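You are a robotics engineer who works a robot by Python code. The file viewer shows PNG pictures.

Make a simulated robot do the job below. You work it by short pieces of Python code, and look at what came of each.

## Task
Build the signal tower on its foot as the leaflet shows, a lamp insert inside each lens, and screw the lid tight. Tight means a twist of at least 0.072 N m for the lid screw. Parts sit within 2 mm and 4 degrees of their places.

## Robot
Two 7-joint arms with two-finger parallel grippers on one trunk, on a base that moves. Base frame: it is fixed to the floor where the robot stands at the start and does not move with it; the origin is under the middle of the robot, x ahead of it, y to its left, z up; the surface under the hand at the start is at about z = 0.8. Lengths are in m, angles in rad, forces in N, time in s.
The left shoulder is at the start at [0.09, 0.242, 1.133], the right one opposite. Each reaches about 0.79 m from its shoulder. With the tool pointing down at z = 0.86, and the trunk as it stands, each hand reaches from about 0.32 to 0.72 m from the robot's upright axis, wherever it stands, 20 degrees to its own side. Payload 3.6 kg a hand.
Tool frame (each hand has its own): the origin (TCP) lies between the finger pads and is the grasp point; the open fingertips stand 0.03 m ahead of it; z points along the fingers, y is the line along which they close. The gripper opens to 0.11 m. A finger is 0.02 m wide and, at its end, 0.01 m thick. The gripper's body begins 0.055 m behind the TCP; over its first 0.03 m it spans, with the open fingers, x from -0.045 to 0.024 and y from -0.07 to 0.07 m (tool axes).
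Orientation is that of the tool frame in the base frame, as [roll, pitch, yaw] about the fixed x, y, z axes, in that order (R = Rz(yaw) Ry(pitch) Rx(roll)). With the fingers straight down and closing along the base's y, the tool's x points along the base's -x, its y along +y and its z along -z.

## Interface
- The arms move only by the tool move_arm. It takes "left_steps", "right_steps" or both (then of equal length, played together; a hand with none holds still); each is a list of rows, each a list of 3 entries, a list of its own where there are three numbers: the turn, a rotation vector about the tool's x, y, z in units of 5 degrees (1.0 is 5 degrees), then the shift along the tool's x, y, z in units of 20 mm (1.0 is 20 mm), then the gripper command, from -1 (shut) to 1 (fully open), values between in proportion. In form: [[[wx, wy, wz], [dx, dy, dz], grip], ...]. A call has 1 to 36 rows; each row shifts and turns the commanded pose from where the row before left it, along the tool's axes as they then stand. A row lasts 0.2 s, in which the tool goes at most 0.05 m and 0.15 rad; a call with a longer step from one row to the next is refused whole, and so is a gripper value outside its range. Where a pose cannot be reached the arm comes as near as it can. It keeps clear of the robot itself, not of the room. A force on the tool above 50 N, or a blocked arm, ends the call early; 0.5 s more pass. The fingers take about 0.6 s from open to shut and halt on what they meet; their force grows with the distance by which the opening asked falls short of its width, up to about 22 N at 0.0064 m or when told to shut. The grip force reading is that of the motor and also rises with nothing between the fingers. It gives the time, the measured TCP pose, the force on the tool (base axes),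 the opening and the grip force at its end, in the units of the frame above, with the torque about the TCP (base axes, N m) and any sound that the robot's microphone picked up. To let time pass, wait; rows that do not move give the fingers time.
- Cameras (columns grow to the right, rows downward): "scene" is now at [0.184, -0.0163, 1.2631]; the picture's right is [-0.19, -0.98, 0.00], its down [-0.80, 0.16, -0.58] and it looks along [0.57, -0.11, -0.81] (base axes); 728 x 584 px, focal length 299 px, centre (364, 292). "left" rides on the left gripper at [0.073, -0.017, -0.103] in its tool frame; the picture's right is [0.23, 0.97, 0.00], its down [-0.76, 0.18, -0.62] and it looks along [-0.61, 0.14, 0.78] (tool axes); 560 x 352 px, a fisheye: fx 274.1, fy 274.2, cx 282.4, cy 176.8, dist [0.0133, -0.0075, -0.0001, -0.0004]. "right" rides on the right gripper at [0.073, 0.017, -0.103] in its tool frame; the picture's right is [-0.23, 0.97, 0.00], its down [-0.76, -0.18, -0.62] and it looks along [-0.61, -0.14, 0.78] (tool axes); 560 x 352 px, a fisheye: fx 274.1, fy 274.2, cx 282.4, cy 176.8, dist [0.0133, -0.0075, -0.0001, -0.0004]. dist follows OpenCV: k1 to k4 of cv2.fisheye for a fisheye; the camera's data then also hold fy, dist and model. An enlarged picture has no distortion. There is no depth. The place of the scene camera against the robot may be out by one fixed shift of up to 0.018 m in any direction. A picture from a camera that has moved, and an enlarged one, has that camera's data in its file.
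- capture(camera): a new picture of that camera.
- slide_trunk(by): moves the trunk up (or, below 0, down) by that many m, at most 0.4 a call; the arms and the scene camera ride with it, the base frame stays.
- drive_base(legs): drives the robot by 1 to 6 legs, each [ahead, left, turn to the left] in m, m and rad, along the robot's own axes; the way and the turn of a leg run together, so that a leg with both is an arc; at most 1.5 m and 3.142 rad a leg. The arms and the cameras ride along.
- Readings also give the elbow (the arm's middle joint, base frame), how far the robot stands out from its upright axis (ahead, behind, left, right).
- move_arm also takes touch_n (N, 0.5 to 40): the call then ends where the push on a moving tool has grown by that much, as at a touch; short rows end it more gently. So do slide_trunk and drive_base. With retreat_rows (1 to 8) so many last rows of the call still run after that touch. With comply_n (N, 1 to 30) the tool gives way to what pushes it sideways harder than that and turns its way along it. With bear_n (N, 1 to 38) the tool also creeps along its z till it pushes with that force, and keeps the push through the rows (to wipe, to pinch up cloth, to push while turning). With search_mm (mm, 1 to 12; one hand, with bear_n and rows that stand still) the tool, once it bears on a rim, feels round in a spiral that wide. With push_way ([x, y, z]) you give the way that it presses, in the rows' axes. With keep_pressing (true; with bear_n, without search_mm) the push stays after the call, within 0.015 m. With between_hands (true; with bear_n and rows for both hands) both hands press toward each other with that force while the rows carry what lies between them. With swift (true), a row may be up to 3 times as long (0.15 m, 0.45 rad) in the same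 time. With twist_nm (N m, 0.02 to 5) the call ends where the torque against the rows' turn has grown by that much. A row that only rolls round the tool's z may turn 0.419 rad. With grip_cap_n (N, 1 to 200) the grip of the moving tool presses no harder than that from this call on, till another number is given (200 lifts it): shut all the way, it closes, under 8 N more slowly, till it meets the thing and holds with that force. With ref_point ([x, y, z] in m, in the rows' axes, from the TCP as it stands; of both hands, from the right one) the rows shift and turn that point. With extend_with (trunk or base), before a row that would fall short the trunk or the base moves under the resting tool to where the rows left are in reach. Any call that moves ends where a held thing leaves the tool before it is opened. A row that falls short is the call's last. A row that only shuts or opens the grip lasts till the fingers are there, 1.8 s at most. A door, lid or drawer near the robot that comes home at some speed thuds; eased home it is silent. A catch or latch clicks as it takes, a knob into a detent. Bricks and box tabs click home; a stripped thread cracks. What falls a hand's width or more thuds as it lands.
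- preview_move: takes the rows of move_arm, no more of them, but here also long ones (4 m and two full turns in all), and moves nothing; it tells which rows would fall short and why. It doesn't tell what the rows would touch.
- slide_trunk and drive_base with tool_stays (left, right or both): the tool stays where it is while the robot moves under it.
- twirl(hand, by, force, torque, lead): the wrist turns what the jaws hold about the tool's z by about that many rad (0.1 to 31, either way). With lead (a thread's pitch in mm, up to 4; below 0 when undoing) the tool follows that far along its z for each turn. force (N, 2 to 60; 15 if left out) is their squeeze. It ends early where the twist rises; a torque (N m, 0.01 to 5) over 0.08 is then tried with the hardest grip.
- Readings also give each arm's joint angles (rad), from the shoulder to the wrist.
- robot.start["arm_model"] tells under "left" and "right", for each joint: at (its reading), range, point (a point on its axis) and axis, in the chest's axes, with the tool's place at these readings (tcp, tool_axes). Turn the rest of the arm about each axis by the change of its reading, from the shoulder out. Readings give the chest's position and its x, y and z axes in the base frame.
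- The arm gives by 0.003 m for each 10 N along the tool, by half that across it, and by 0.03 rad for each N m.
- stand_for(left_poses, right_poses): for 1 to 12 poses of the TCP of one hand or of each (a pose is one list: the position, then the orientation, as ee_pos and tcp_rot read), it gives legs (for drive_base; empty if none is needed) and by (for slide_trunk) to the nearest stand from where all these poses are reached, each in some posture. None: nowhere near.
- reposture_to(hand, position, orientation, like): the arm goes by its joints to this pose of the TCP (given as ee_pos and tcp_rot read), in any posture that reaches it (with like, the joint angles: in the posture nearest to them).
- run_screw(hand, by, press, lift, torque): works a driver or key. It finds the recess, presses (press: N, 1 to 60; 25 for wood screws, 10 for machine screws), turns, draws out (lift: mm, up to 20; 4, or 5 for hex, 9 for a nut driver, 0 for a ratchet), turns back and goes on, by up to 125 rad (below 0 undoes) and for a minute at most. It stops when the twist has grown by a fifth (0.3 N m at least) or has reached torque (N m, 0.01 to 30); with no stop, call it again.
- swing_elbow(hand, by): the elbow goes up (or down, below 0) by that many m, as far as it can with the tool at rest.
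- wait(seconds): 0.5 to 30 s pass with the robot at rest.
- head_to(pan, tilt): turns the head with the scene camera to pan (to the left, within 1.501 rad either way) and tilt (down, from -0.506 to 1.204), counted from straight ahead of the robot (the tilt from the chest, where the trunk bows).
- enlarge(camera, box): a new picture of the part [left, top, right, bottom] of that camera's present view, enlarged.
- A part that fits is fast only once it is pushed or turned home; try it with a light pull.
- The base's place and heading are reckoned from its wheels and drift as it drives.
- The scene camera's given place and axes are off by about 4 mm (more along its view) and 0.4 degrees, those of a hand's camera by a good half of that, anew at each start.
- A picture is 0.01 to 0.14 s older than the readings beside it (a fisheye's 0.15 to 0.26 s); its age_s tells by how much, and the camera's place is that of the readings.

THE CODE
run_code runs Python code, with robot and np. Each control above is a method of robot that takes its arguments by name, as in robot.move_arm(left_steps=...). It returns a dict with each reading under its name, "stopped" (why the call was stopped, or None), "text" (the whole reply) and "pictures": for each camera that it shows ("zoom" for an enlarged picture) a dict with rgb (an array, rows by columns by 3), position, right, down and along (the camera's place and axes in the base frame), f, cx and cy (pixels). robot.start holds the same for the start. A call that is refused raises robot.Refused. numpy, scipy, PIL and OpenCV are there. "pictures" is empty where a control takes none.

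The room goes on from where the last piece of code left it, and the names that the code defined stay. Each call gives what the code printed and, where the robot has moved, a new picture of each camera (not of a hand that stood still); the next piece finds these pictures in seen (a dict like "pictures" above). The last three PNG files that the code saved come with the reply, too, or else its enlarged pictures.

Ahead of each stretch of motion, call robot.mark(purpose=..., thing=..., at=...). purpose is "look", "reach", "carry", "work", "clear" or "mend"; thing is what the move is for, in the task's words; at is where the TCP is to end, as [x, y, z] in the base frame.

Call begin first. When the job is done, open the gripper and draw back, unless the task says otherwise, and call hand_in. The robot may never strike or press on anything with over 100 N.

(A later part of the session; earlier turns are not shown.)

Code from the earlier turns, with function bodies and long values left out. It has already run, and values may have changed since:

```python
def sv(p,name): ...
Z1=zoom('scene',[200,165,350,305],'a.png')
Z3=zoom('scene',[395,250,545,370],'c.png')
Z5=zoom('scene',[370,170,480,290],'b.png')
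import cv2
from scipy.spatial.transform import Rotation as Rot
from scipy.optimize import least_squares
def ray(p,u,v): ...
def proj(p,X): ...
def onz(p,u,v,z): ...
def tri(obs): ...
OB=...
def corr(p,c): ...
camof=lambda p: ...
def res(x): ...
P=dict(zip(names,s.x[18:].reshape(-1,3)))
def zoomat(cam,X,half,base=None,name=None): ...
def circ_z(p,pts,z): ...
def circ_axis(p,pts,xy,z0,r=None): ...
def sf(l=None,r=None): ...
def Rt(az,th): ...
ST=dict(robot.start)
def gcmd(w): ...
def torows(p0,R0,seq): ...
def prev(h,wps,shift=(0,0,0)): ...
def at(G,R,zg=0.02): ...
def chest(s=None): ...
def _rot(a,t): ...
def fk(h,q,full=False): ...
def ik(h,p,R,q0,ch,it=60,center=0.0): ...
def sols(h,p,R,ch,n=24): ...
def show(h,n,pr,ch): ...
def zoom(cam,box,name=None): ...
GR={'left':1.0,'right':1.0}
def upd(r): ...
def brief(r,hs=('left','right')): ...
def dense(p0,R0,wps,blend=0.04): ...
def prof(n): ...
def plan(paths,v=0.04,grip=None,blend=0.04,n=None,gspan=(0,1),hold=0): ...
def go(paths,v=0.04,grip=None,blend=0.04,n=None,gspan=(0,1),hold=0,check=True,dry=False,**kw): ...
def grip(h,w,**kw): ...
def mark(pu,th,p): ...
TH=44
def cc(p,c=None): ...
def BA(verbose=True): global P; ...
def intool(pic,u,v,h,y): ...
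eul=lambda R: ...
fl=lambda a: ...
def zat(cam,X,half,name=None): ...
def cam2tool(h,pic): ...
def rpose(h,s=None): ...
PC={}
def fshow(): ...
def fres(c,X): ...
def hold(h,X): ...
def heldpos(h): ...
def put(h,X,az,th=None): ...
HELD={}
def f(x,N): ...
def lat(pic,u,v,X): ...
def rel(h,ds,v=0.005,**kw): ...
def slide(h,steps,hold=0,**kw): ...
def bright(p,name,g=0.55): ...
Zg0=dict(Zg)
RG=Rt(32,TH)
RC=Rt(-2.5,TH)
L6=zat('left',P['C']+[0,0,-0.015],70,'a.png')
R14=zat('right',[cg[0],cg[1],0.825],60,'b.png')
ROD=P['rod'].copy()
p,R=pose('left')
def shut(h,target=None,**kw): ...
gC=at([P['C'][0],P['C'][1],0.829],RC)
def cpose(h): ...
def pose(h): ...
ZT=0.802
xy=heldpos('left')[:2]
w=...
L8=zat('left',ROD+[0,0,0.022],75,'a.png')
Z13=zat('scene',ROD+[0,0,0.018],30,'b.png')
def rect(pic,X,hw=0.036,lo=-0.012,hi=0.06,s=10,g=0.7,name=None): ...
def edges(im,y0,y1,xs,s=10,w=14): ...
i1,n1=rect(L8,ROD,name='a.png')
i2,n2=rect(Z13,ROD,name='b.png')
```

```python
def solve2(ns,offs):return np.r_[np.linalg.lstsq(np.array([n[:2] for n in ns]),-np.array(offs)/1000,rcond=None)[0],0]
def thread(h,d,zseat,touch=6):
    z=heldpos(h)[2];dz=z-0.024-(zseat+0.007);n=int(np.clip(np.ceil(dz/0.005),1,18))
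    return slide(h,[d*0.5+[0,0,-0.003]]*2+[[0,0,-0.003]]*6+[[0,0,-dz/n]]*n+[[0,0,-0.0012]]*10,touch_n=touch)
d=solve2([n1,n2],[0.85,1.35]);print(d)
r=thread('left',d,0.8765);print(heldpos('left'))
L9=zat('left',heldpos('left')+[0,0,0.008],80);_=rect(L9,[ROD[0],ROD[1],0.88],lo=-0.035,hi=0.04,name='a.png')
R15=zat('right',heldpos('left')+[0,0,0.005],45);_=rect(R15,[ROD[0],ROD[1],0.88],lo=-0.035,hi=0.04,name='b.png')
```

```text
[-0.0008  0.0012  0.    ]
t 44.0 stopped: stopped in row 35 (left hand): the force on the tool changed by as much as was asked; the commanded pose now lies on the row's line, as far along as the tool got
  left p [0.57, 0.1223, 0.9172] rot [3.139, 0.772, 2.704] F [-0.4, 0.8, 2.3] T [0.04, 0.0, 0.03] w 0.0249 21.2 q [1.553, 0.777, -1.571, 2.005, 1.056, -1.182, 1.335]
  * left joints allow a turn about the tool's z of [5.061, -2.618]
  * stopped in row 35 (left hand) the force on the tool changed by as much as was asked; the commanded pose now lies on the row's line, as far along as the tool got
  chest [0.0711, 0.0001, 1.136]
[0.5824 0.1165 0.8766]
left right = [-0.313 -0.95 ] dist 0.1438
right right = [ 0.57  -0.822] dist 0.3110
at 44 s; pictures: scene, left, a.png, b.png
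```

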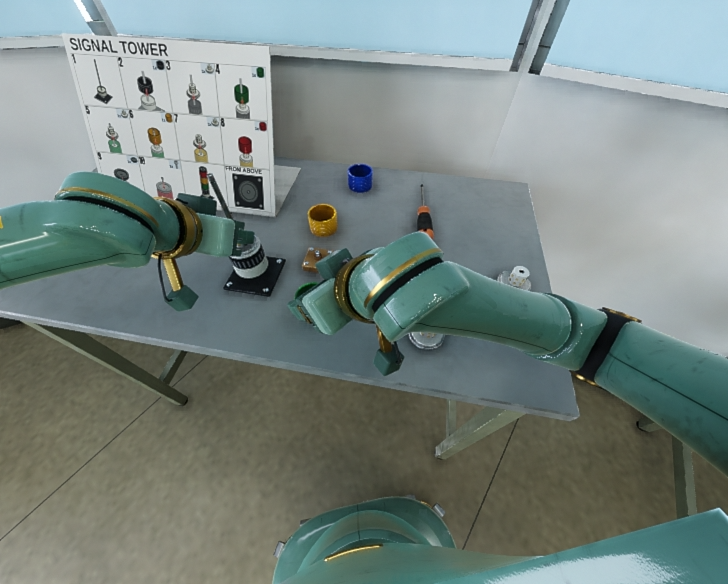

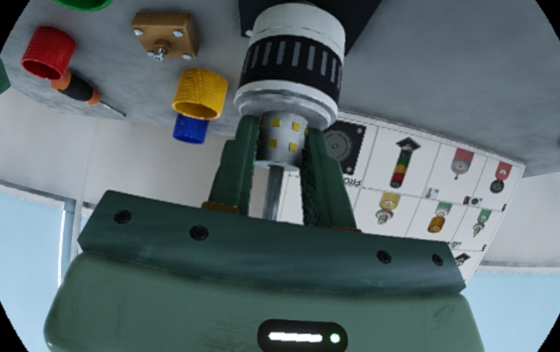

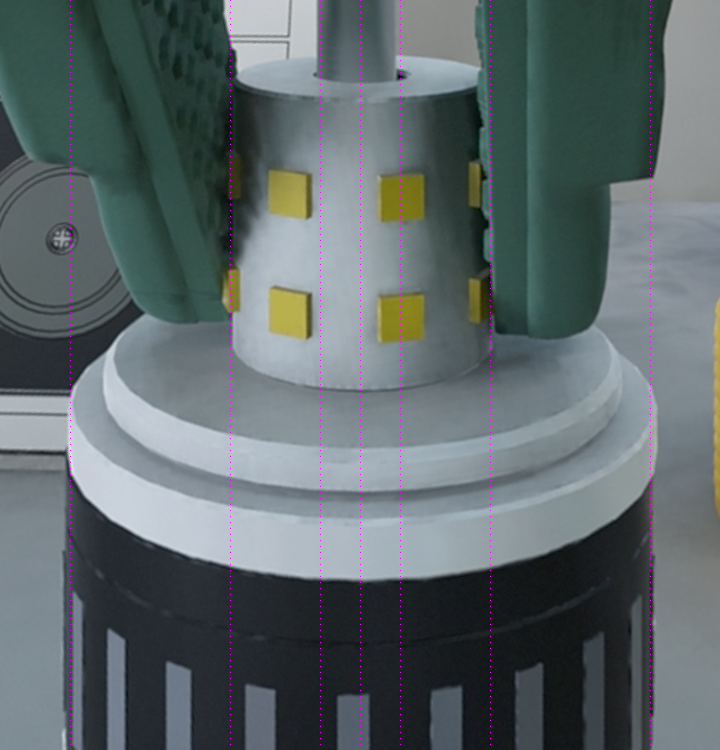

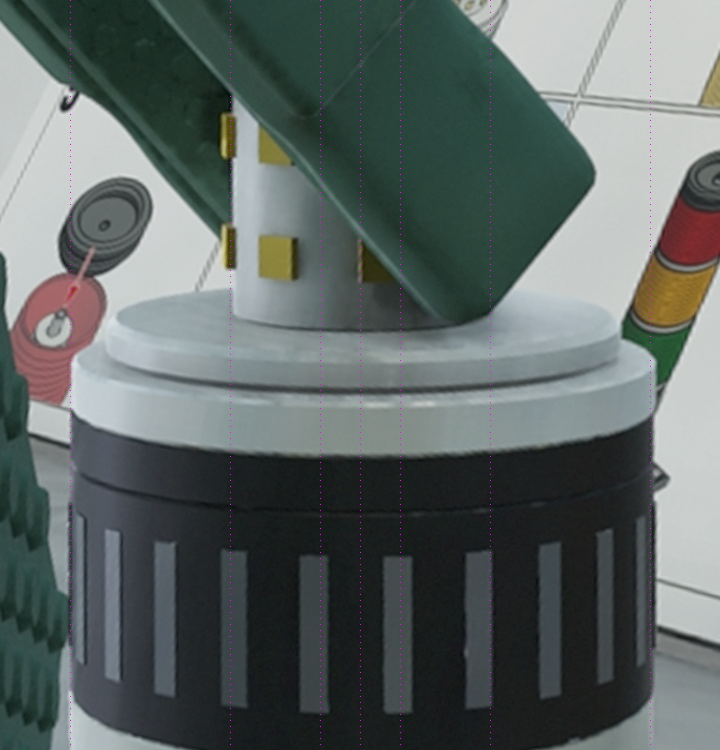

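```python
L10=zoom('left',[160,58,235,133],'a.png');R16=zoom('right',[5,60,115,175],'b.png');L11=zoom('left',[135,25,185,75],'c.png')
L12=zoom('left',[40,55,140,135])
def circN(obs,x0):
    def f(x):
        r=[]
        for p,pts in obs:
            q=cc(p);a=np.linspace(0,2*np.pi,1441);uv=proj(q,np.c_[x[0]+x[3]*np.cos(a),x[1]+x[3]*np.sin(a),np.full(len(a),x[2])]);D=np.linalg.norm(x[:3]-q['position'])
            for pt in pts:
                i=np.argmin(np.hypot(*(uv[:-1]-pt).T));t=uv[i+1]-uv[i];t/=np.linalg.norm(t);e=pt-uv[i];r.append((e[0]*t[1]-e[1]*t[0])/q['f']*D*1000)
        return np.array(r)
    s=least_squares(f,x0,x_scale=.001,diff_step=1e-5);return s.x,np.abs(s.fun).max()
cg,e=circN([(Zg0,[(197,255),(250,155),(370,115),(470,147),(519,230),(470,328),(340,377),(230,339)]),(R14,[(136,415),(170,352),(250,314),(330,306),(410,319),(454,365),(420,422),(350,459),(260,472),(180,459)])],[0.483,0.014,0.842,0.029]);print(cg,e)
print(circ_axis(cc(R14),[(130,142),(200,93),(280,75),(350,87),(400,123)],cg[:2],0.8,0.029))
```

```text
[0.4844 0.0138 0.8408 0.029 ] 0.6043392791833857
(array([0.8009, 0.02  ]), np.float64(0.00018676344752928398))
at 44 s; pictures: a.png, b.png, c.png
```

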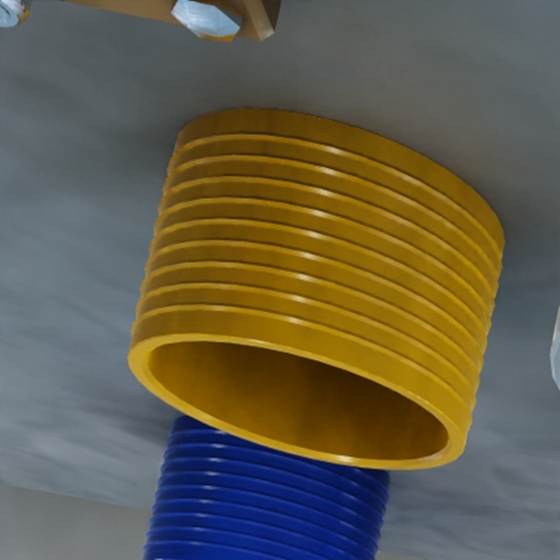

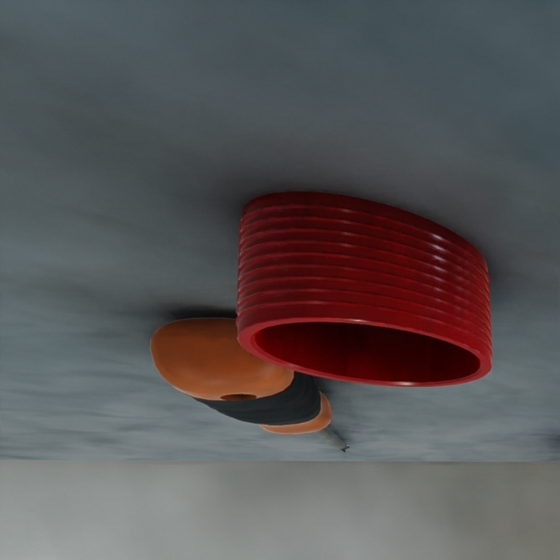

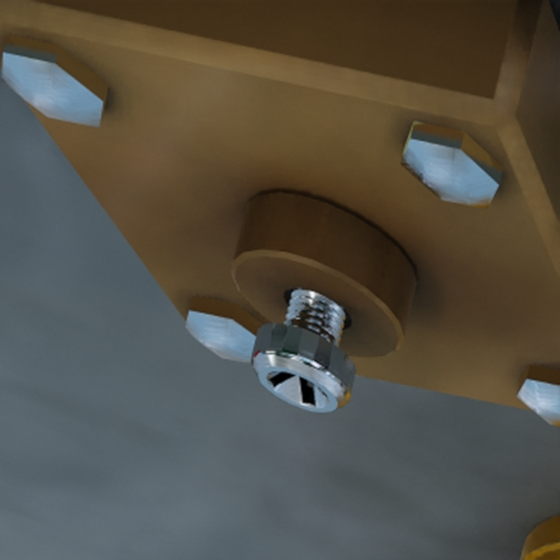

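```python
OB['screw'].append((L11,298,390));OB['hb1'].append((L11,53,89));OB['hb2'].append((L11,452,172));OB['hole'].append((R16,239,397));OB['tip'].append((R16,345,450))
RW=Rt(-55,TH);wL=at([0.468,0.28,1.0],RW);p,R=pose('left')
mark('clear','lamp insert',wL[0])
grip('left',0.045)
r=go({'left':[(p+[-0.045,0.021,0.03],R),wL]},v=0.035,grip={'left':0.08})
gG=at([cg[0],cg[1],0.823],RG)
mark('reach','green lens',gG[0])
r=go({'right':[(gG[0]+[-0.004,-0.003,0.03],RG),gG]},v=0.02)
print(pose('right')[0]-gG[0])
if r and not r['stopped']:
    shut('right');hold('right',[cg[0],cg[1],0.801]);HELD['right'][0][1]=0
    q=zat('right',[cg[0],cg[1],0.82],85);_=rect(q,heldpos('right'),name='a.png')
```

```text
t 44.6 stopped: None
  left p [0.5698, 0.1219, 0.9149] rot [3.141, 0.771, 2.707] F [0.0, 0.2, 0.2] T [-0.03, -0.02, 0.03] w 0.0451 0.1 q [1.552, 0.777, -1.571, 2.007, 1.054, -1.182, 1.335]
  * left_mean force [-0.26, 0.25, 0.72]
  * right_mean force [-0.14, -0.03, -0.07]
  * left joints allow a turn about the tool's z of [5.061, -2.618]
  chest [0.0713, 0.0002, 1.136]
t 47.0 stopped: None
  left p [0.4603, 0.2917, 1.0173] rot [-3.139, 0.766, 2.182] F [0.6, 0.9, 0.0] T [-0.05, -0.03, 0.01] w 0.0787 0.1 q [1.7, 1.508, -1.419, 2.161, 2.173, -1.073, -0.103]
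  * left joints allow a turn about the tool's z of [2.793, -2.967]
  chest [0.0712, 0.0002, 1.136]
t 48.8 stopped: None
  right p [0.4707, 0.0072, 0.8366] rot [-3.137, 0.769, -2.58] F [-0.4, 0.0, 1.0] T [-0.01, -0.01, -0.03] w 0.0803 0.0 q [0.827, 0.365, -1.141, 2.061, 0.721, -1.62, 1.236]
  * right joints allow a turn about the tool's z of [2.094, -5.585]
  chest [0.0712, 0.0003, 1.136]
[-0.0013  0.0007 -0.0004]
t 49.7 stopped: None
  right p [0.4711, 0.0072, 0.8367] rot [-3.137, 0.769, -2.581] F [0.1, -0.8, -0.3] T [-0.02, -0.04, 0.01] w 0.0568 22.0 q [0.829, 0.365, -1.14, 2.061, 0.724, -1.621, 1.236]
  * left_mean force [0.08, -0.28, 0.0]
  * right_mean force [0.02, -0.16, -0.01]
  * right joints allow a turn about the tool's z of [2.094, -5.585]
  chest [0.0713, 0.0003, 1.136]
held at (array([ 0.015 , -0.0011,  0.0354]), array([-0.6947, -0.0032, -0.7193]))
right right = [ 0.405 -0.914] dist 0.1374
at 50 s; pictures: scene, right, left, a.png
```

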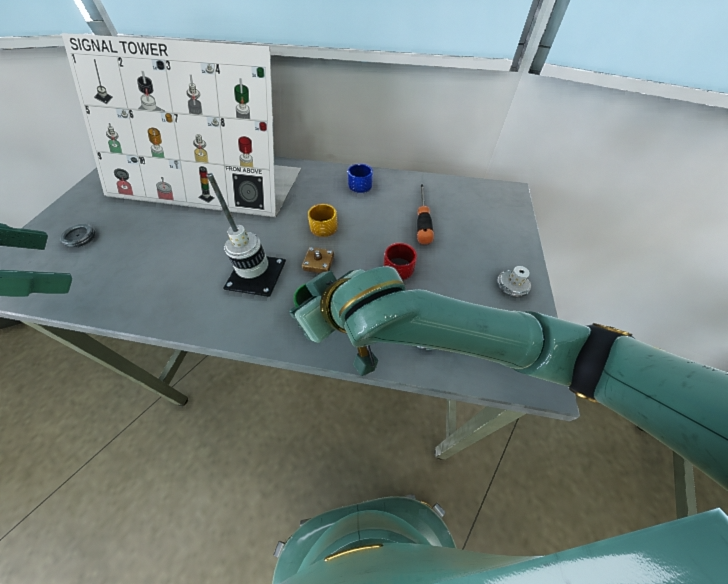

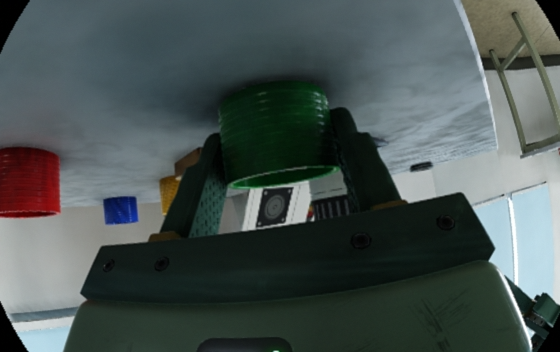

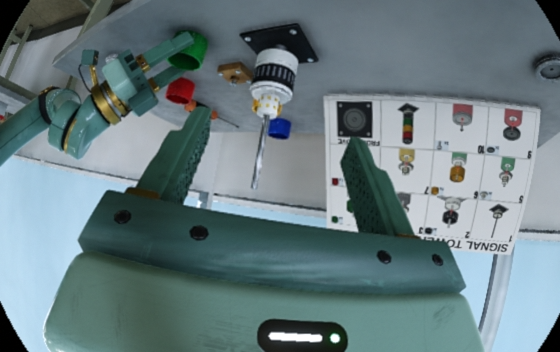

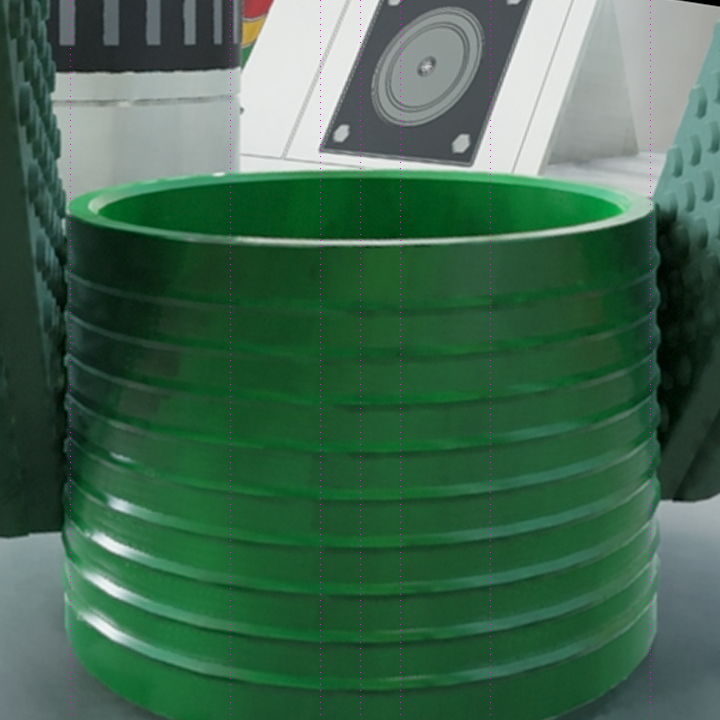

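```python
xy=heldpos('right')[:2]
w=[put('right',[xy[0]+0.005,xy[1]+0.003,0.88],33),put('right',[ROD[0]-0.062,ROD[1]-0.066,1.01],41),put('right',[ROD[0]-0.04,ROD[1]-0.042,1.04],44),put('right',[ROD[0],ROD[1],1.042],45),put('right',[ROD[0],ROD[1],0.898],45)]
mark('carry','green lens',put('right',[ROD[0],ROD[1],0.885],45)[0])
r=go({'right':w},blend=0.025,v=0.025)
print(heldpos('right'))
def views(z,cams=('right','left','scene'),lo=-0.03,hi=0.04,hs=dict(right=85,left=42,scene=30)):
    ns=[];global VI;VI={}
    for c,nm in zip(cams,'abc'):
        X=np.array([ROD[0],ROD[1],z]);D=np.linalg.norm(X-robot.capture(camera=c)['pictures'][c]['position'])
        q=zat(c,X+[0,0,(lo+hi)/2],max(30,min(95,14/D)));im,n=rect(q,X,lo=lo,hi=hi,name=nm+'.png');ns.append(n);VI[c]=(q,im)
    return ns
ns=views(0.89,('right','left'))
```

```text
t 54.2 stopped: None
  right p [0.5718, 0.1061, 0.9332] rot [-3.138, 0.768, -2.354] F [-0.3, 0.0, -0.1] T [0.01, 0.02, -0.01] w 0.0568 21.7 q [1.141, 0.021, -0.974, 1.56, 1.033, -1.553, 0.812]
  * right joints allow a turn about the tool's z of [2.094, -5.236]
  chest [0.0712, 0.0003, 1.1364]
[0.582  0.1157 0.8982]
right right = [ 0.606 -0.795] dist 0.1390
left right = [-0.791 -0.612] dist 0.3417
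at 54 s; pictures: scene, right, a.png, b.png
```

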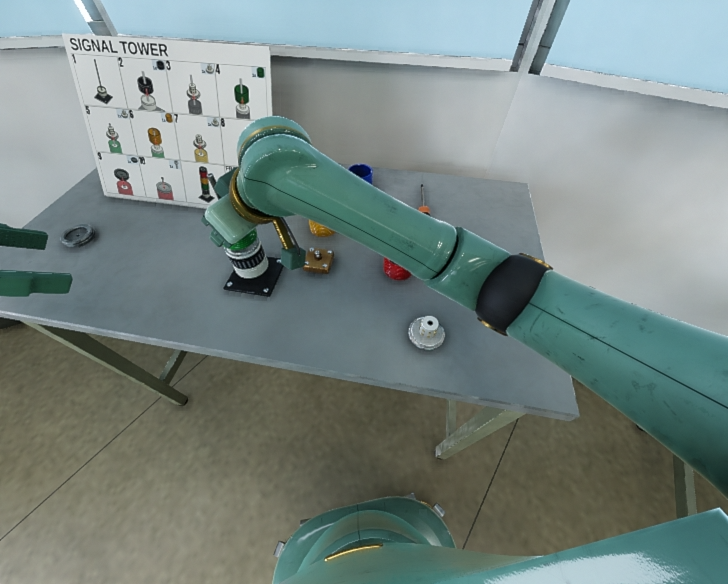

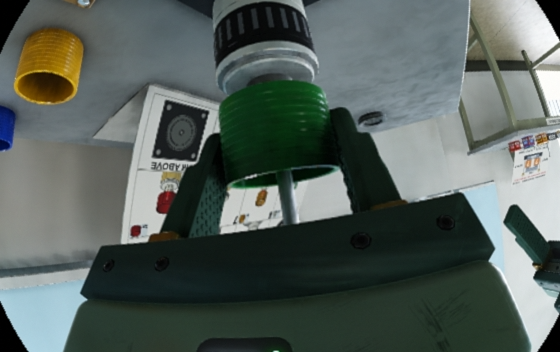

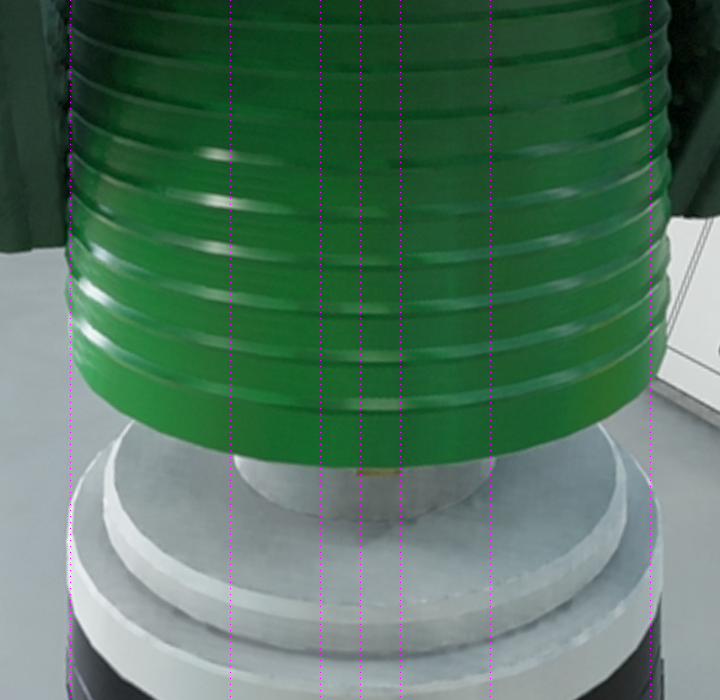

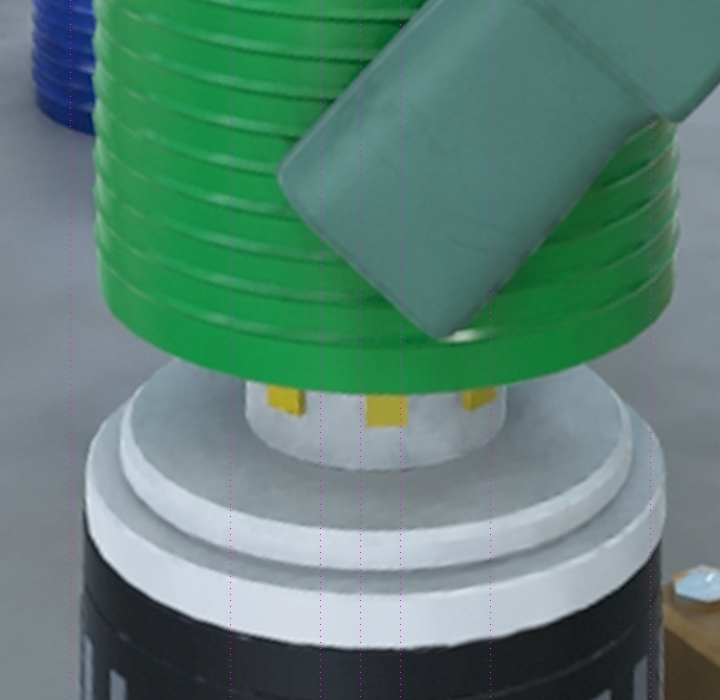

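```python
def seat(h,d,zseat,touch=7):
    dz=heldpos(h)[2]-zseat-0.004+0.004;n=int(np.ceil(dz/0.0013))
    return slide(h,[d*0.5+[0,0,-0.002]]*2+[[0,0,-dz/n]]*n,touch_n=touch)
d=solve2(ns,[0.25,1.2]);print(d)
r=seat('right',d,0.8845);print(heldpos('right'))
ns=views(0.89,('right','left'))
```

```text
[0.0008 0.0009 0.    ]
t 57.0 stopped: None
  right p [0.5725, 0.1063, 0.9198] rot [-3.139, 0.772, -2.357] F [-0.7, -1.0, 5.7] T [0.09, 0.07, 0.08] w 0.0568 21.7 q [1.119, 0.024, -0.986, 1.541, 1.002, -1.504, 0.785]
  * right joints allow a turn about the tool's z of [2.094, -5.236]
  chest [0.0711, 0.0004, 1.1353]
[0.5831 0.1161 0.8837]
right right = [ 0.609 -0.793] dist 0.1377
left right = [-0.789 -0.614] dist 0.3419
at 57 s; pictures: scene, right, a.png, b.png
```

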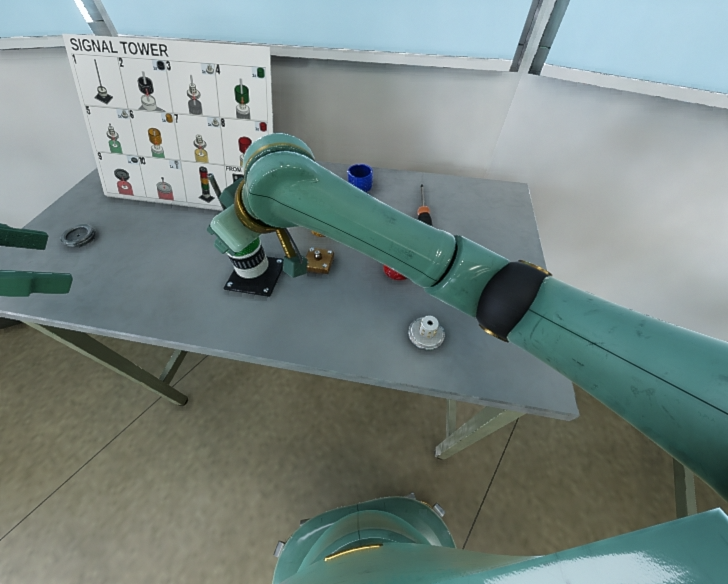

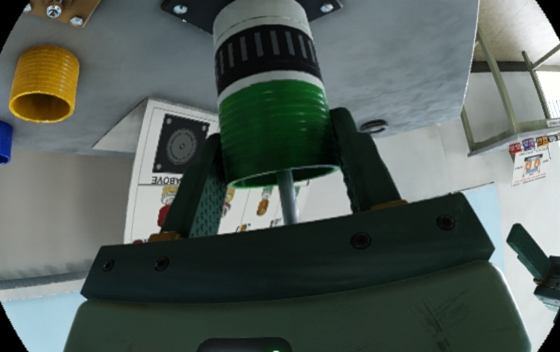

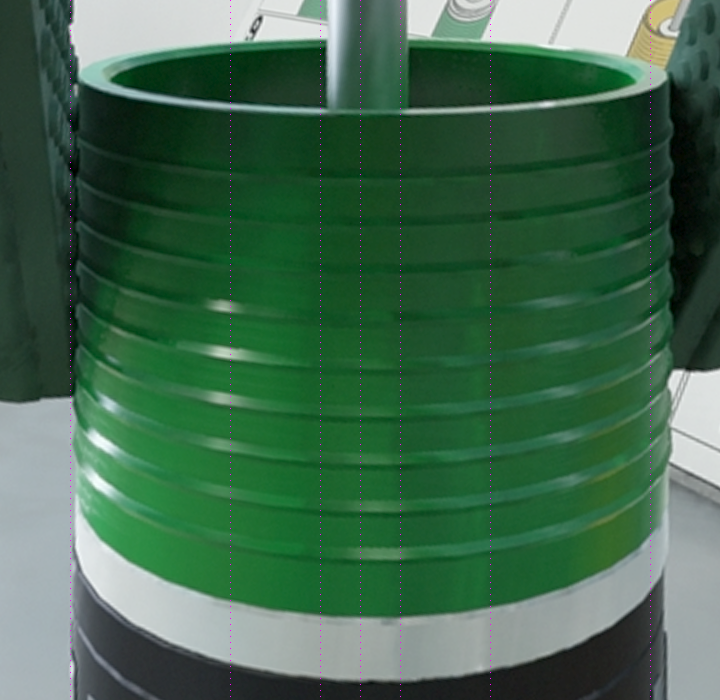

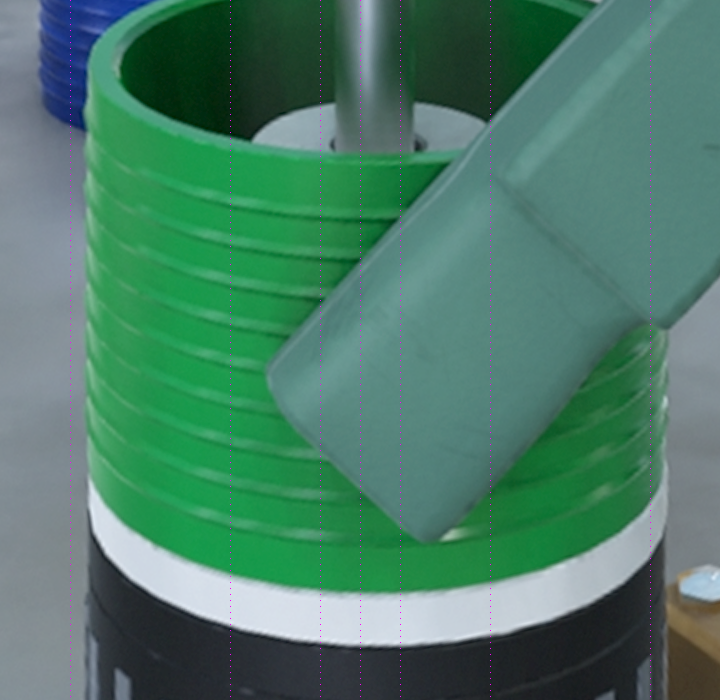

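```python
R17=zoom('right',[0,35,100,135],'a.png')
BA(False);ROD=P['rod'].copy();print({k:P[k] for k in('rod','A','B','screw','lid','tip','hole')})
def ledaz(pic,uvs,xy):
    for uv in uvs:
        o,d=ray(cc(pic),*uv);t=np.linspace(0.1,0.8,14001);X=o+t[:,None]*d;i=np.argmax(np.hypot(*(X[:,:2]-xy).T)<0.0137);a=np.degrees(np.arctan2(*(X[i,:2]-xy)[::-1]));print('led z %.4f az %.1f grip az (mod 45) %.1f'%(X[i,2],a,(a+22.5)%45))
ledaz(Z3,[(167,405),(161,422),(137,392),(131,408)],P['A'][:2]);ledaz(Z3,[(590,144),(577,163),(619,150),(606,168)],P['B'][:2])
ca,e=circN([(L10,[(128,355),(160,335),(230,333),(330,352),(420,393),(464,440),(430,469),(350,466),(250,440),(160,397)]),(Z1,[(502,205),(525,173),(565,163),(600,171),(621,198),(600,231),(555,243),(515,230)])],[0.685,-0.025,0.841,0.029]);print('amber',ca,e)
cr,e=circN([(R16,[(238,338),(270,320),(340,319),(420,331),(480,353),(490,372),(430,387),(330,378)]),(Z5,[(167,410),(190,372),(240,357),(295,373),(322,415),(300,458),(245,473),(190,452)])],[0.548,-0.153,0.841,0.029]);print('red',cr,e)
for az in(55,70,85):
    RA=Rt(az,TH);p,R=pose('right')
    print(az,prev('right',[(p+[-0.05,-0.05,0.02],R),at([*P['A'][:2],0.90],RA),at([*P['A'][:2],0.828],RA),at([*P['A'][:2],0.90],RA),at([0.52,0.04,1.06],Rt(45,TH)),at([*ROD[:2],1.06],Rt(45,TH))])['text'])
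```

```text
scene [-0.0017  0.003   0.0182 -0.0008 -0.0021 -0.003 ] [0.0008 0.0011 0.0007 0.0018 0.0013 0.0009]
left [ 0.0009 -0.0016 -0.0024 -0.0031  0.0026  0.0011] [0.0004 0.0007 0.0007 0.0016 0.0013 0.0019]
right [ 0.0016 -0.0031  0.0015 -0.0043  0.0022  0.0012] [0.0004 0.0005 0.0004 0.001  0.0013 0.0012]
cost 40.330068958484844
{'rod': array([0.583 , 0.1172, 1.0129]), 'A': array([ 0.3986, -0.1601,  0.8416]), 'B': array([ 0.4666, -0.3493,  0.8416]), 'screw': array([ 0.5899, -0.003 ,  0.8317]), 'lid': array([0.75  , 0.4772, 0.811 ]), 'tip': array([ 0.7906, -0.2754,  0.8054]), 'hole': array([ 0.6076, -0.221 ,  0.8316])}
led z 0.8334 az 165.3 grip az (mod 45) 7.8
led z 0.8216 az 166.0 grip az (mod 45) 8.5
led z 0.8340 az 121.9 grip az (mod 45) 9.4
led z 0.8227 az 121.1 grip az (mod 45) 8.6
led z 0.8334 az 134.2 grip az (mod 45) 21.7
led z 0.8220 az 134.0 grip az (mod 45) 21.5
led z 0.8329 az 178.2 grip az (mod 45) 20.7
led z 0.8221 az 177.6 grip az (mod 45) 20.1
amber [ 0.6903 -0.025   0.8382  0.0294] 0.7654428714796578
red [ 0.5455 -0.1527  0.8408  0.0289] 0.5066911639980559
55 every row is in reach
70 every row is in reach
85 every row is in reach
at 57 s; pictures: scene, a.png
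```

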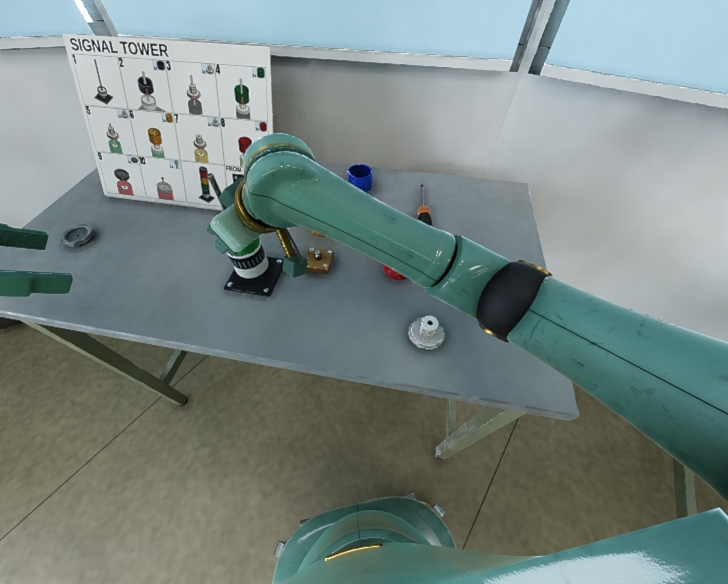

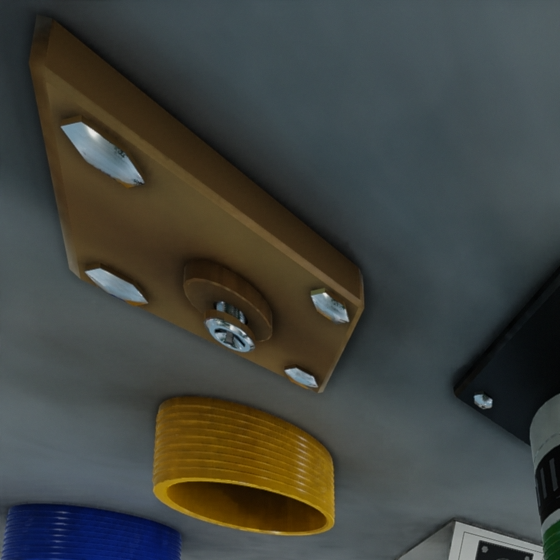

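```python
RA=Rt(53.6,TH);p,R=pose('right');gA=at([*P['A'][:2],0.829],RA)
mark('clear','green lens',p+[-0.05,-0.05,0.015])
grip('right',0.08)
mark('reach','lamp insert',gA[0])
r=go({'right':[(p+[-0.07,-0.07,0.015],R),at([P['A'][0]-0.005,P['A'][1]-0.007,0.90],RA),gA]},v=0.03,grip={'right':0.05},gspan=(0.3,0.8))
print(pose('right')[0]-gA[0])
R18=zat('right',P['A']+[0,0,-0.018],80);_=rect(R18,[*P['A'][:2],0.801],lo=-0.02,hi=0.05,name='a.png')
```

```text
t 58.0 stopped: None
  right p [0.574, 0.1071, 0.9182] rot [-3.14, 0.77, -2.358] F [0.0, -0.1, 0.0] T [0.01, 0.04, -0.01] w 0.0797 0.0 q [1.119, 0.024, -0.986, 1.541, 1.0, -1.503, 0.784]
  * left_mean force [0.46, 0.0, -0.16]
  * right_mean force [-0.37, -0.08, 1.01]
  * right joints allow a turn about the tool's z of [2.094, -5.236]
  chest [0.0726, -0.0005, 1.1364]
t 61.7 stopped: None
  right p [0.3914, -0.1724, 0.8404] rot [-3.14, 0.774, -2.204] F [0.6, 0.6, 0.3] T [0.02, 0.03, 0.0] w 0.0501 0.4 q [0.335, 1.084, -0.628, 2.398, 1.131, -1.012, 0.344]
  * right joints allow a turn about the tool's z of [2.793, -3.491]
  chest [0.0725, -0.0008, 1.1361]
[ 0.0013 -0.0011 -0.0024]
right right = [ 0.727 -0.686] dist 0.1377
at 62 s; pictures: scene, right, a.png
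```

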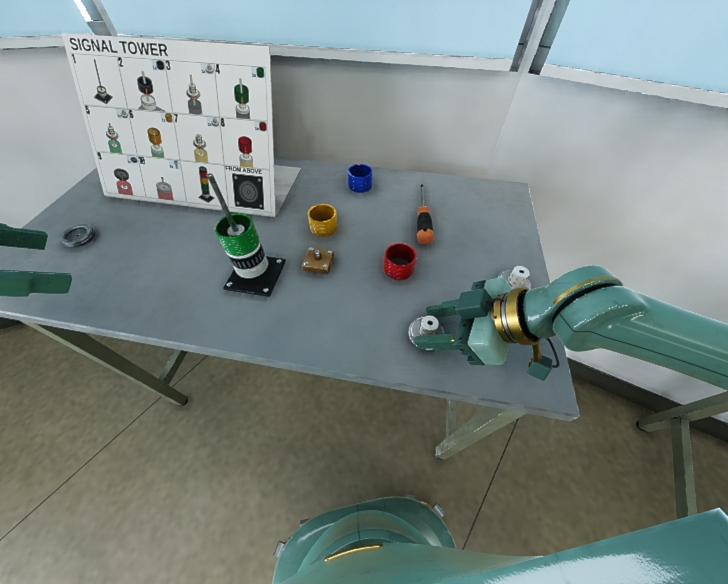

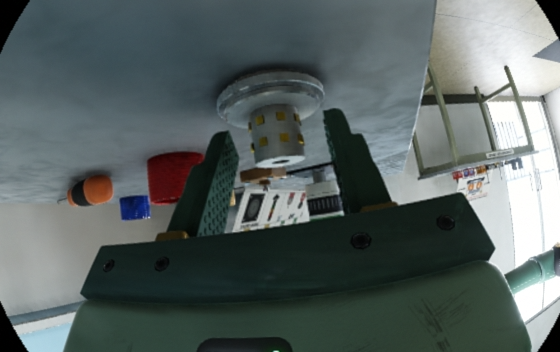

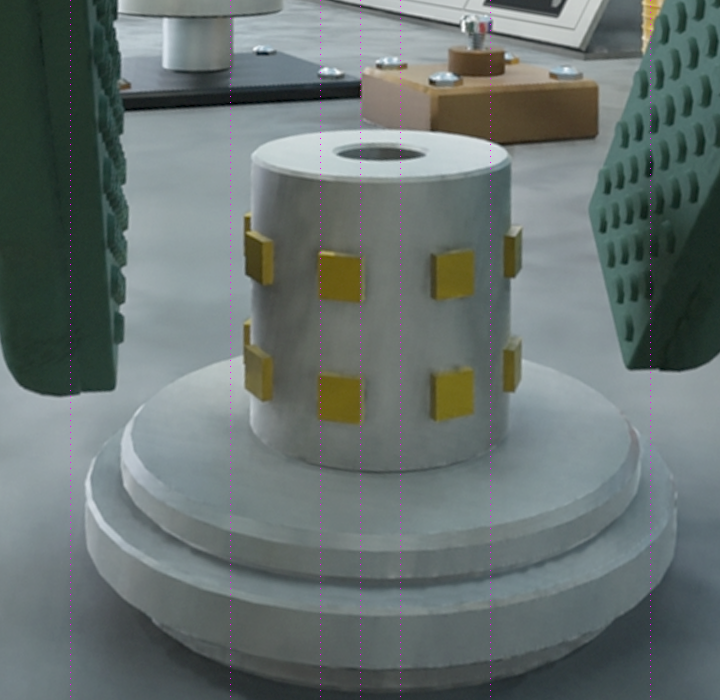

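```python
p,R=pose('right')
shut('right',p+np.array([0.0005,-0.0005,-0.0018]))
XA=np.array([*P['A'][:2],0.7975])+0.0021*np.array([0.727,-0.686,0])
hold('right',XA);HELD['right'][0][1]=0
R18=zat('right',XA+[0,0,0.018],80);_=rect(R18,heldpos('right'),lo=-0.02,hi=0.05,name='a.png')
print(cpose('right')[0]-rpose('right')[0])
```

```text
t 62.8 stopped: None
  right p [0.3921, -0.1719, 0.8396] rot [-3.137, 0.769, -2.199] F [0.1, -0.5, 1.3] T [0.01, 0.01, 0.02] w 0.0499 20.1 q [0.342, 1.08, -0.634, 2.395, 1.131, -1.023, 0.346]
  * left_mean force [-0.03, 0.08, -0.08]
  * right_mean force [-0.27, -0.35, 1.24]
  * right joints allow a turn about the tool's z of [2.793, -3.491]
  chest [0.0725, -0.0008, 1.136]
held at (array([0.0197, 0.0003, 0.0399]), array([-0.6943, -0.0036, -0.7197]))
right right = [ 0.719 -0.695] dist 0.1377
[ 0.0002 -0.0012  0.0006]
at 63 s; pictures: scene, a.png
```

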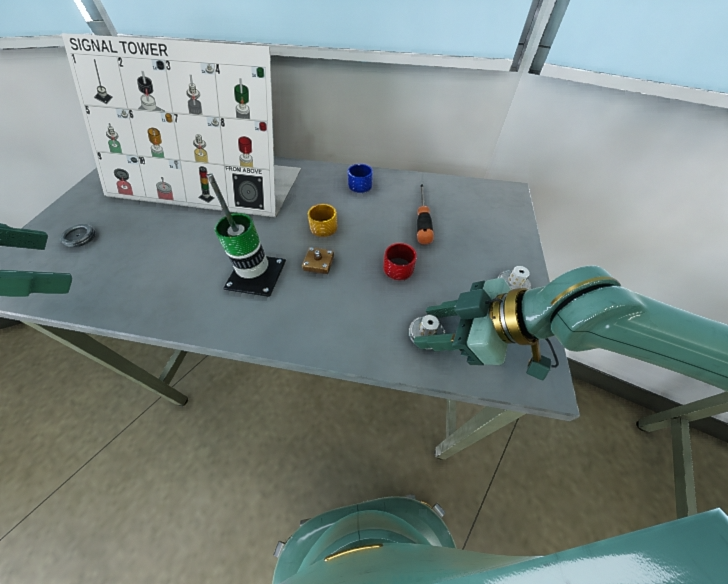

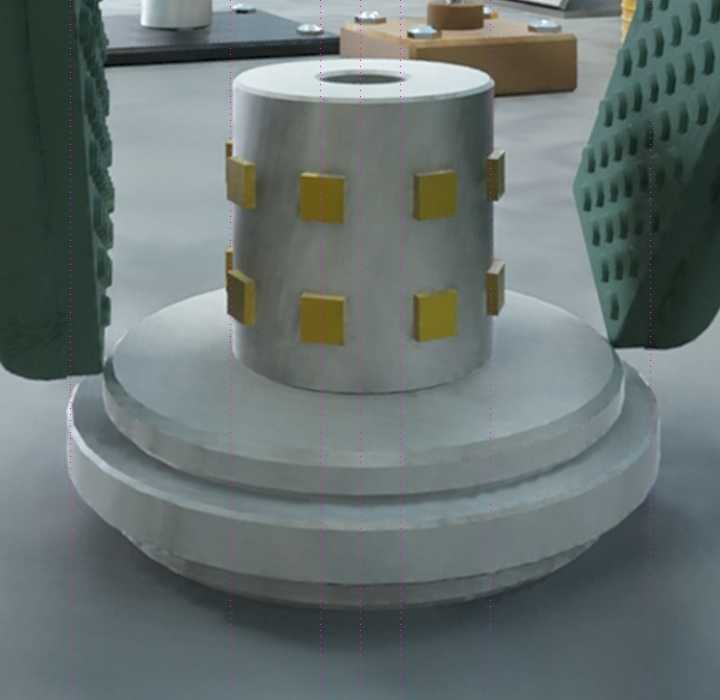

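```python
p,R=pose('right');mark('mend','lamp insert',p+[0,0,0.003])
g=gcmd(0.056);Z3_=[0,0,0]
r=upd(robot.move_arm(right_steps=[[Z3_,Z3_,g],[Z3_,fl(R.T@[0,0,0.003]/0.02),g],[Z3_,Z3_,g],[Z3_,Z3_,g],[Z3_,Z3_,-1.0]]));brief(r,['right'])
XA[2]=0.8015
hold('right',XA);HELD['right'][0][1]=0
R18=zat('right',XA+[0,0,0.018],80);_=rect(R18,heldpos('right'),lo=-0.02,hi=0.05,name='a.png')
```

```text
t 64.8 stopped: None
  right p [0.3921, -0.1725, 0.8418] rot [-3.138, 0.767, -2.198] F [1.1, -0.4, 0.1] T [0.02, 0.01, 0.05] w 0.0252 21.9 q [0.349, 1.082, -0.632, 2.402, 1.138, -1.031, 0.354]
  * left_mean force [0.12, -0.09, 0.03]
  * right_mean force [-0.16, 0.02, 0.32]
  * right joints allow a turn about the tool's z of [2.793, -3.491]
  chest [0.0726, -0.0008, 1.1361]
held at (array([0.0188, 0.0006, 0.0388]), array([-0.6936, -0.003 , -0.7204]))
right right = [ 0.718 -0.696] dist 0.1369
at 65 s; pictures: scene, right, a.png
```

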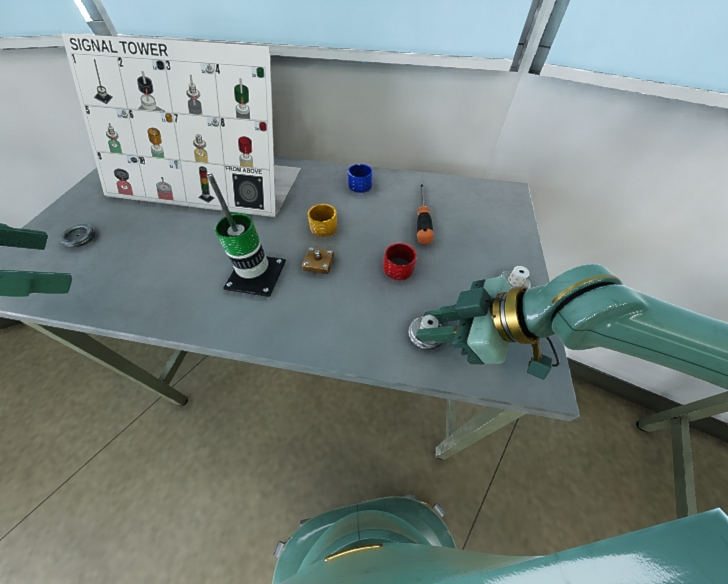

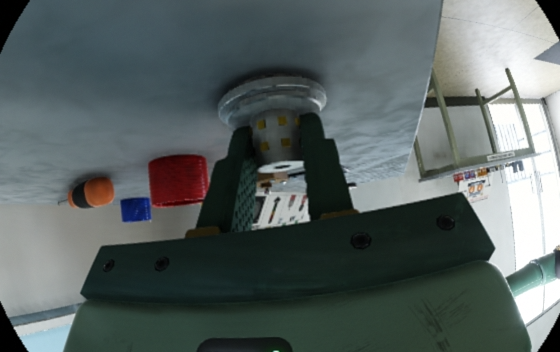

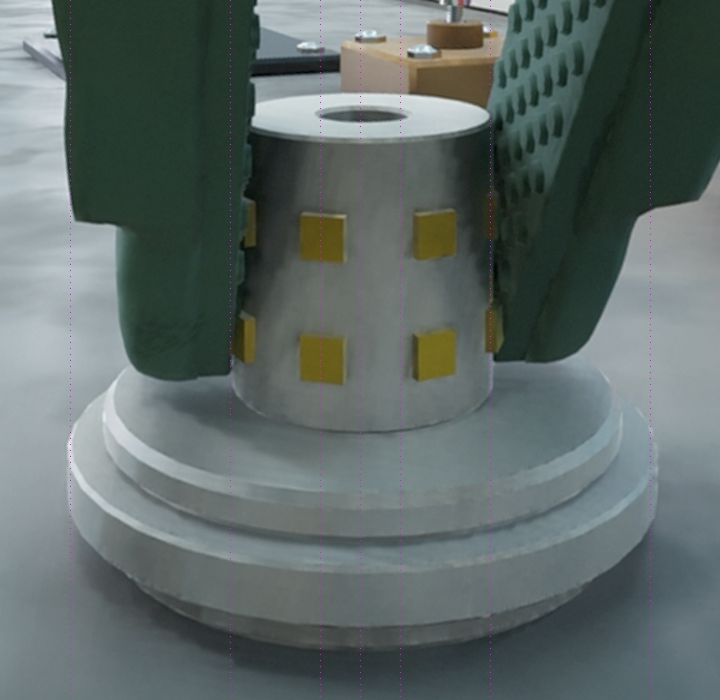

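```python
xy=heldpos('right')[:2]
w=[put('right',[xy[0]+0.005,xy[1]+0.005,0.87],53),put('right',[ROD[0]-0.075,ROD[1]-0.10,1.02],46),put('right',[ROD[0]-0.025,ROD[1]-0.03,1.037],45),put('right',[ROD[0],ROD[1],ROD[2]+0.018],45)]
mark('carry','lamp insert',put('right',[ROD[0],ROD[1],0.921],45)[0])
r=go({'right':w},blend=0.05,v=0.035,hold=2)
print(heldpos('right')-ROD)
ns=views(ROD[2],('right','left','scene'),lo=-0.015,hi=0.06)
```

```text
t 68.5 stopped: None
  right p [0.5732, 0.1092, 1.0714] rot [-3.141, 0.767, -2.357] F [-0.1, -0.8, -1.2] T [0.03, -0.01, 0.01] w 0.0247 21.8 q [1.497, 0.009, -0.967, 1.534, 1.386, -1.754, 1.005]
  * left_mean force [-0.01, -0.07, 0.1]
  * right_mean force [0.33, 0.33, -0.36]
  * right joints allow a turn about the tool's z of [2.269, -4.014]
  chest [0.0724, -0.0006, 1.1368]
[0.0003 0.001  0.0185]
right right = [ 0.604 -0.797] dist 0.1361
left right = [-0.789 -0.615] dist 0.3407
scene right = [ 0.323 -0.947] dist 0.4125
at 69 s; pictures: scene, right, a.png, b.png, c.png
```

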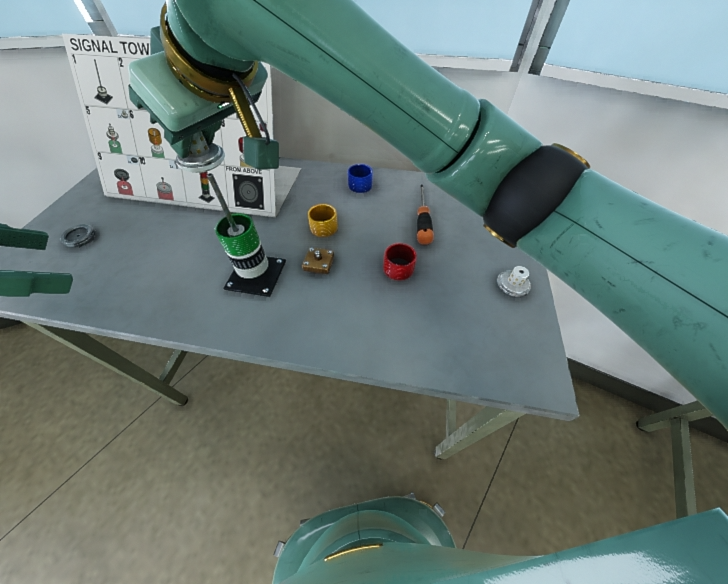

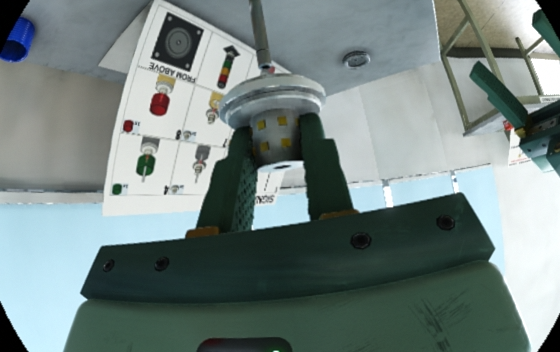

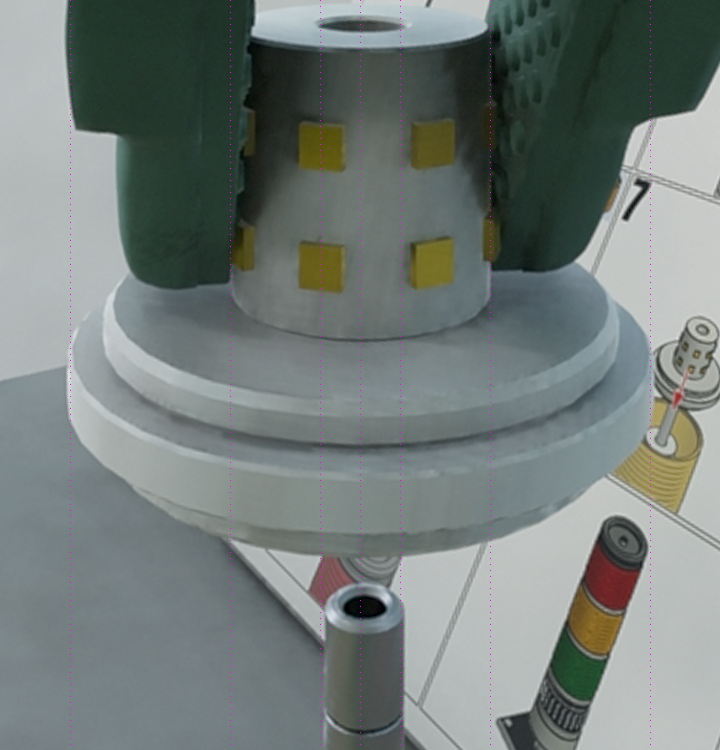

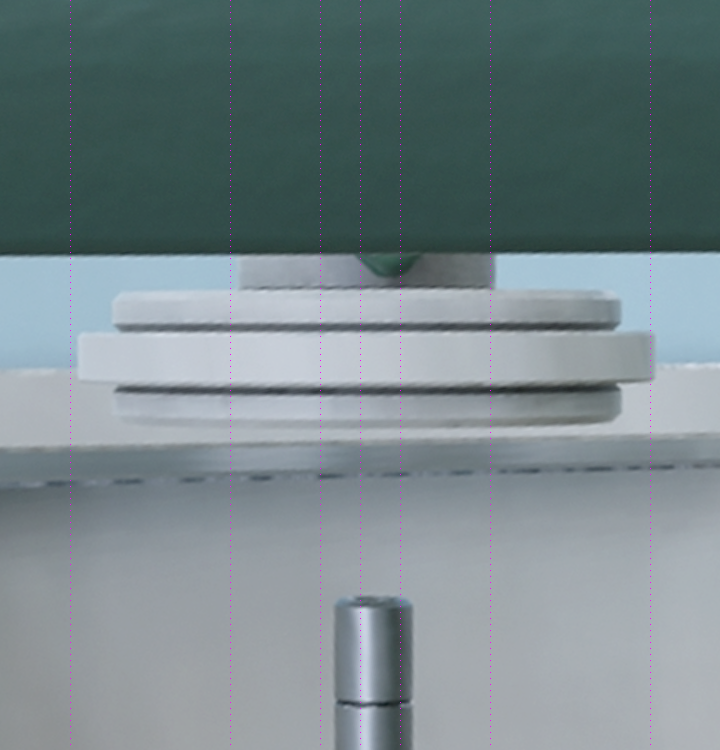

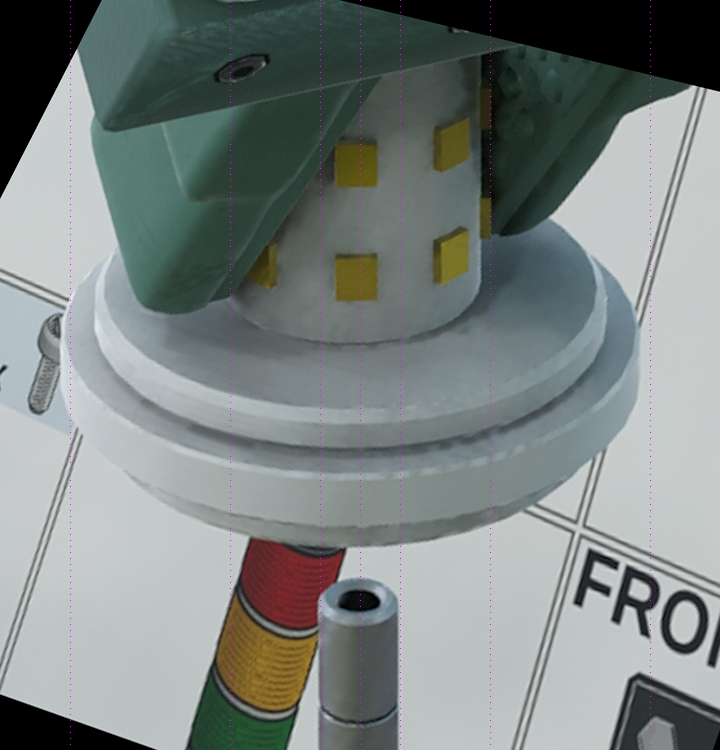

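```python
d=solve2(ns,[-0.4,-0.65,-0.85]);print(d)
r=thread('right',d,0.921);print(heldpos('right'))
ns=views(0.925,('right','left'))
```

```text
[-0.0002 -0.0008  0.    ]
t 75.9 stopped: stopped in row 34 (right hand): the force on the tool changed by as much as was asked; the commanded pose now lies on the row's line, as far along as the tool got
  right p [0.5731, 0.1081, 0.9609] rot [-3.141, 0.767, -2.357] F [-0.7, 0.3, 1.7] T [-0.04, 0.02, -0.01] w 0.0247 22.0 q [1.274, 0.058, -1.061, 1.562, 1.138, -1.536, 0.897]
  * right joints allow a turn about the tool's z of [2.443, -4.189]
  * stopped in row 34 (right hand) the force on the tool changed by as much as was asked; the commanded pose now lies on the row's line, as far along as the tool got
  chest [0.0721, -0.0006, 1.1368]
[0.5828 0.1172 0.9199]
right right = [ 0.603 -0.797] dist 0.1372
left right = [-0.788 -0.616] dist 0.3409
at 76 s; pictures: scene, right, a.png, b.png
```

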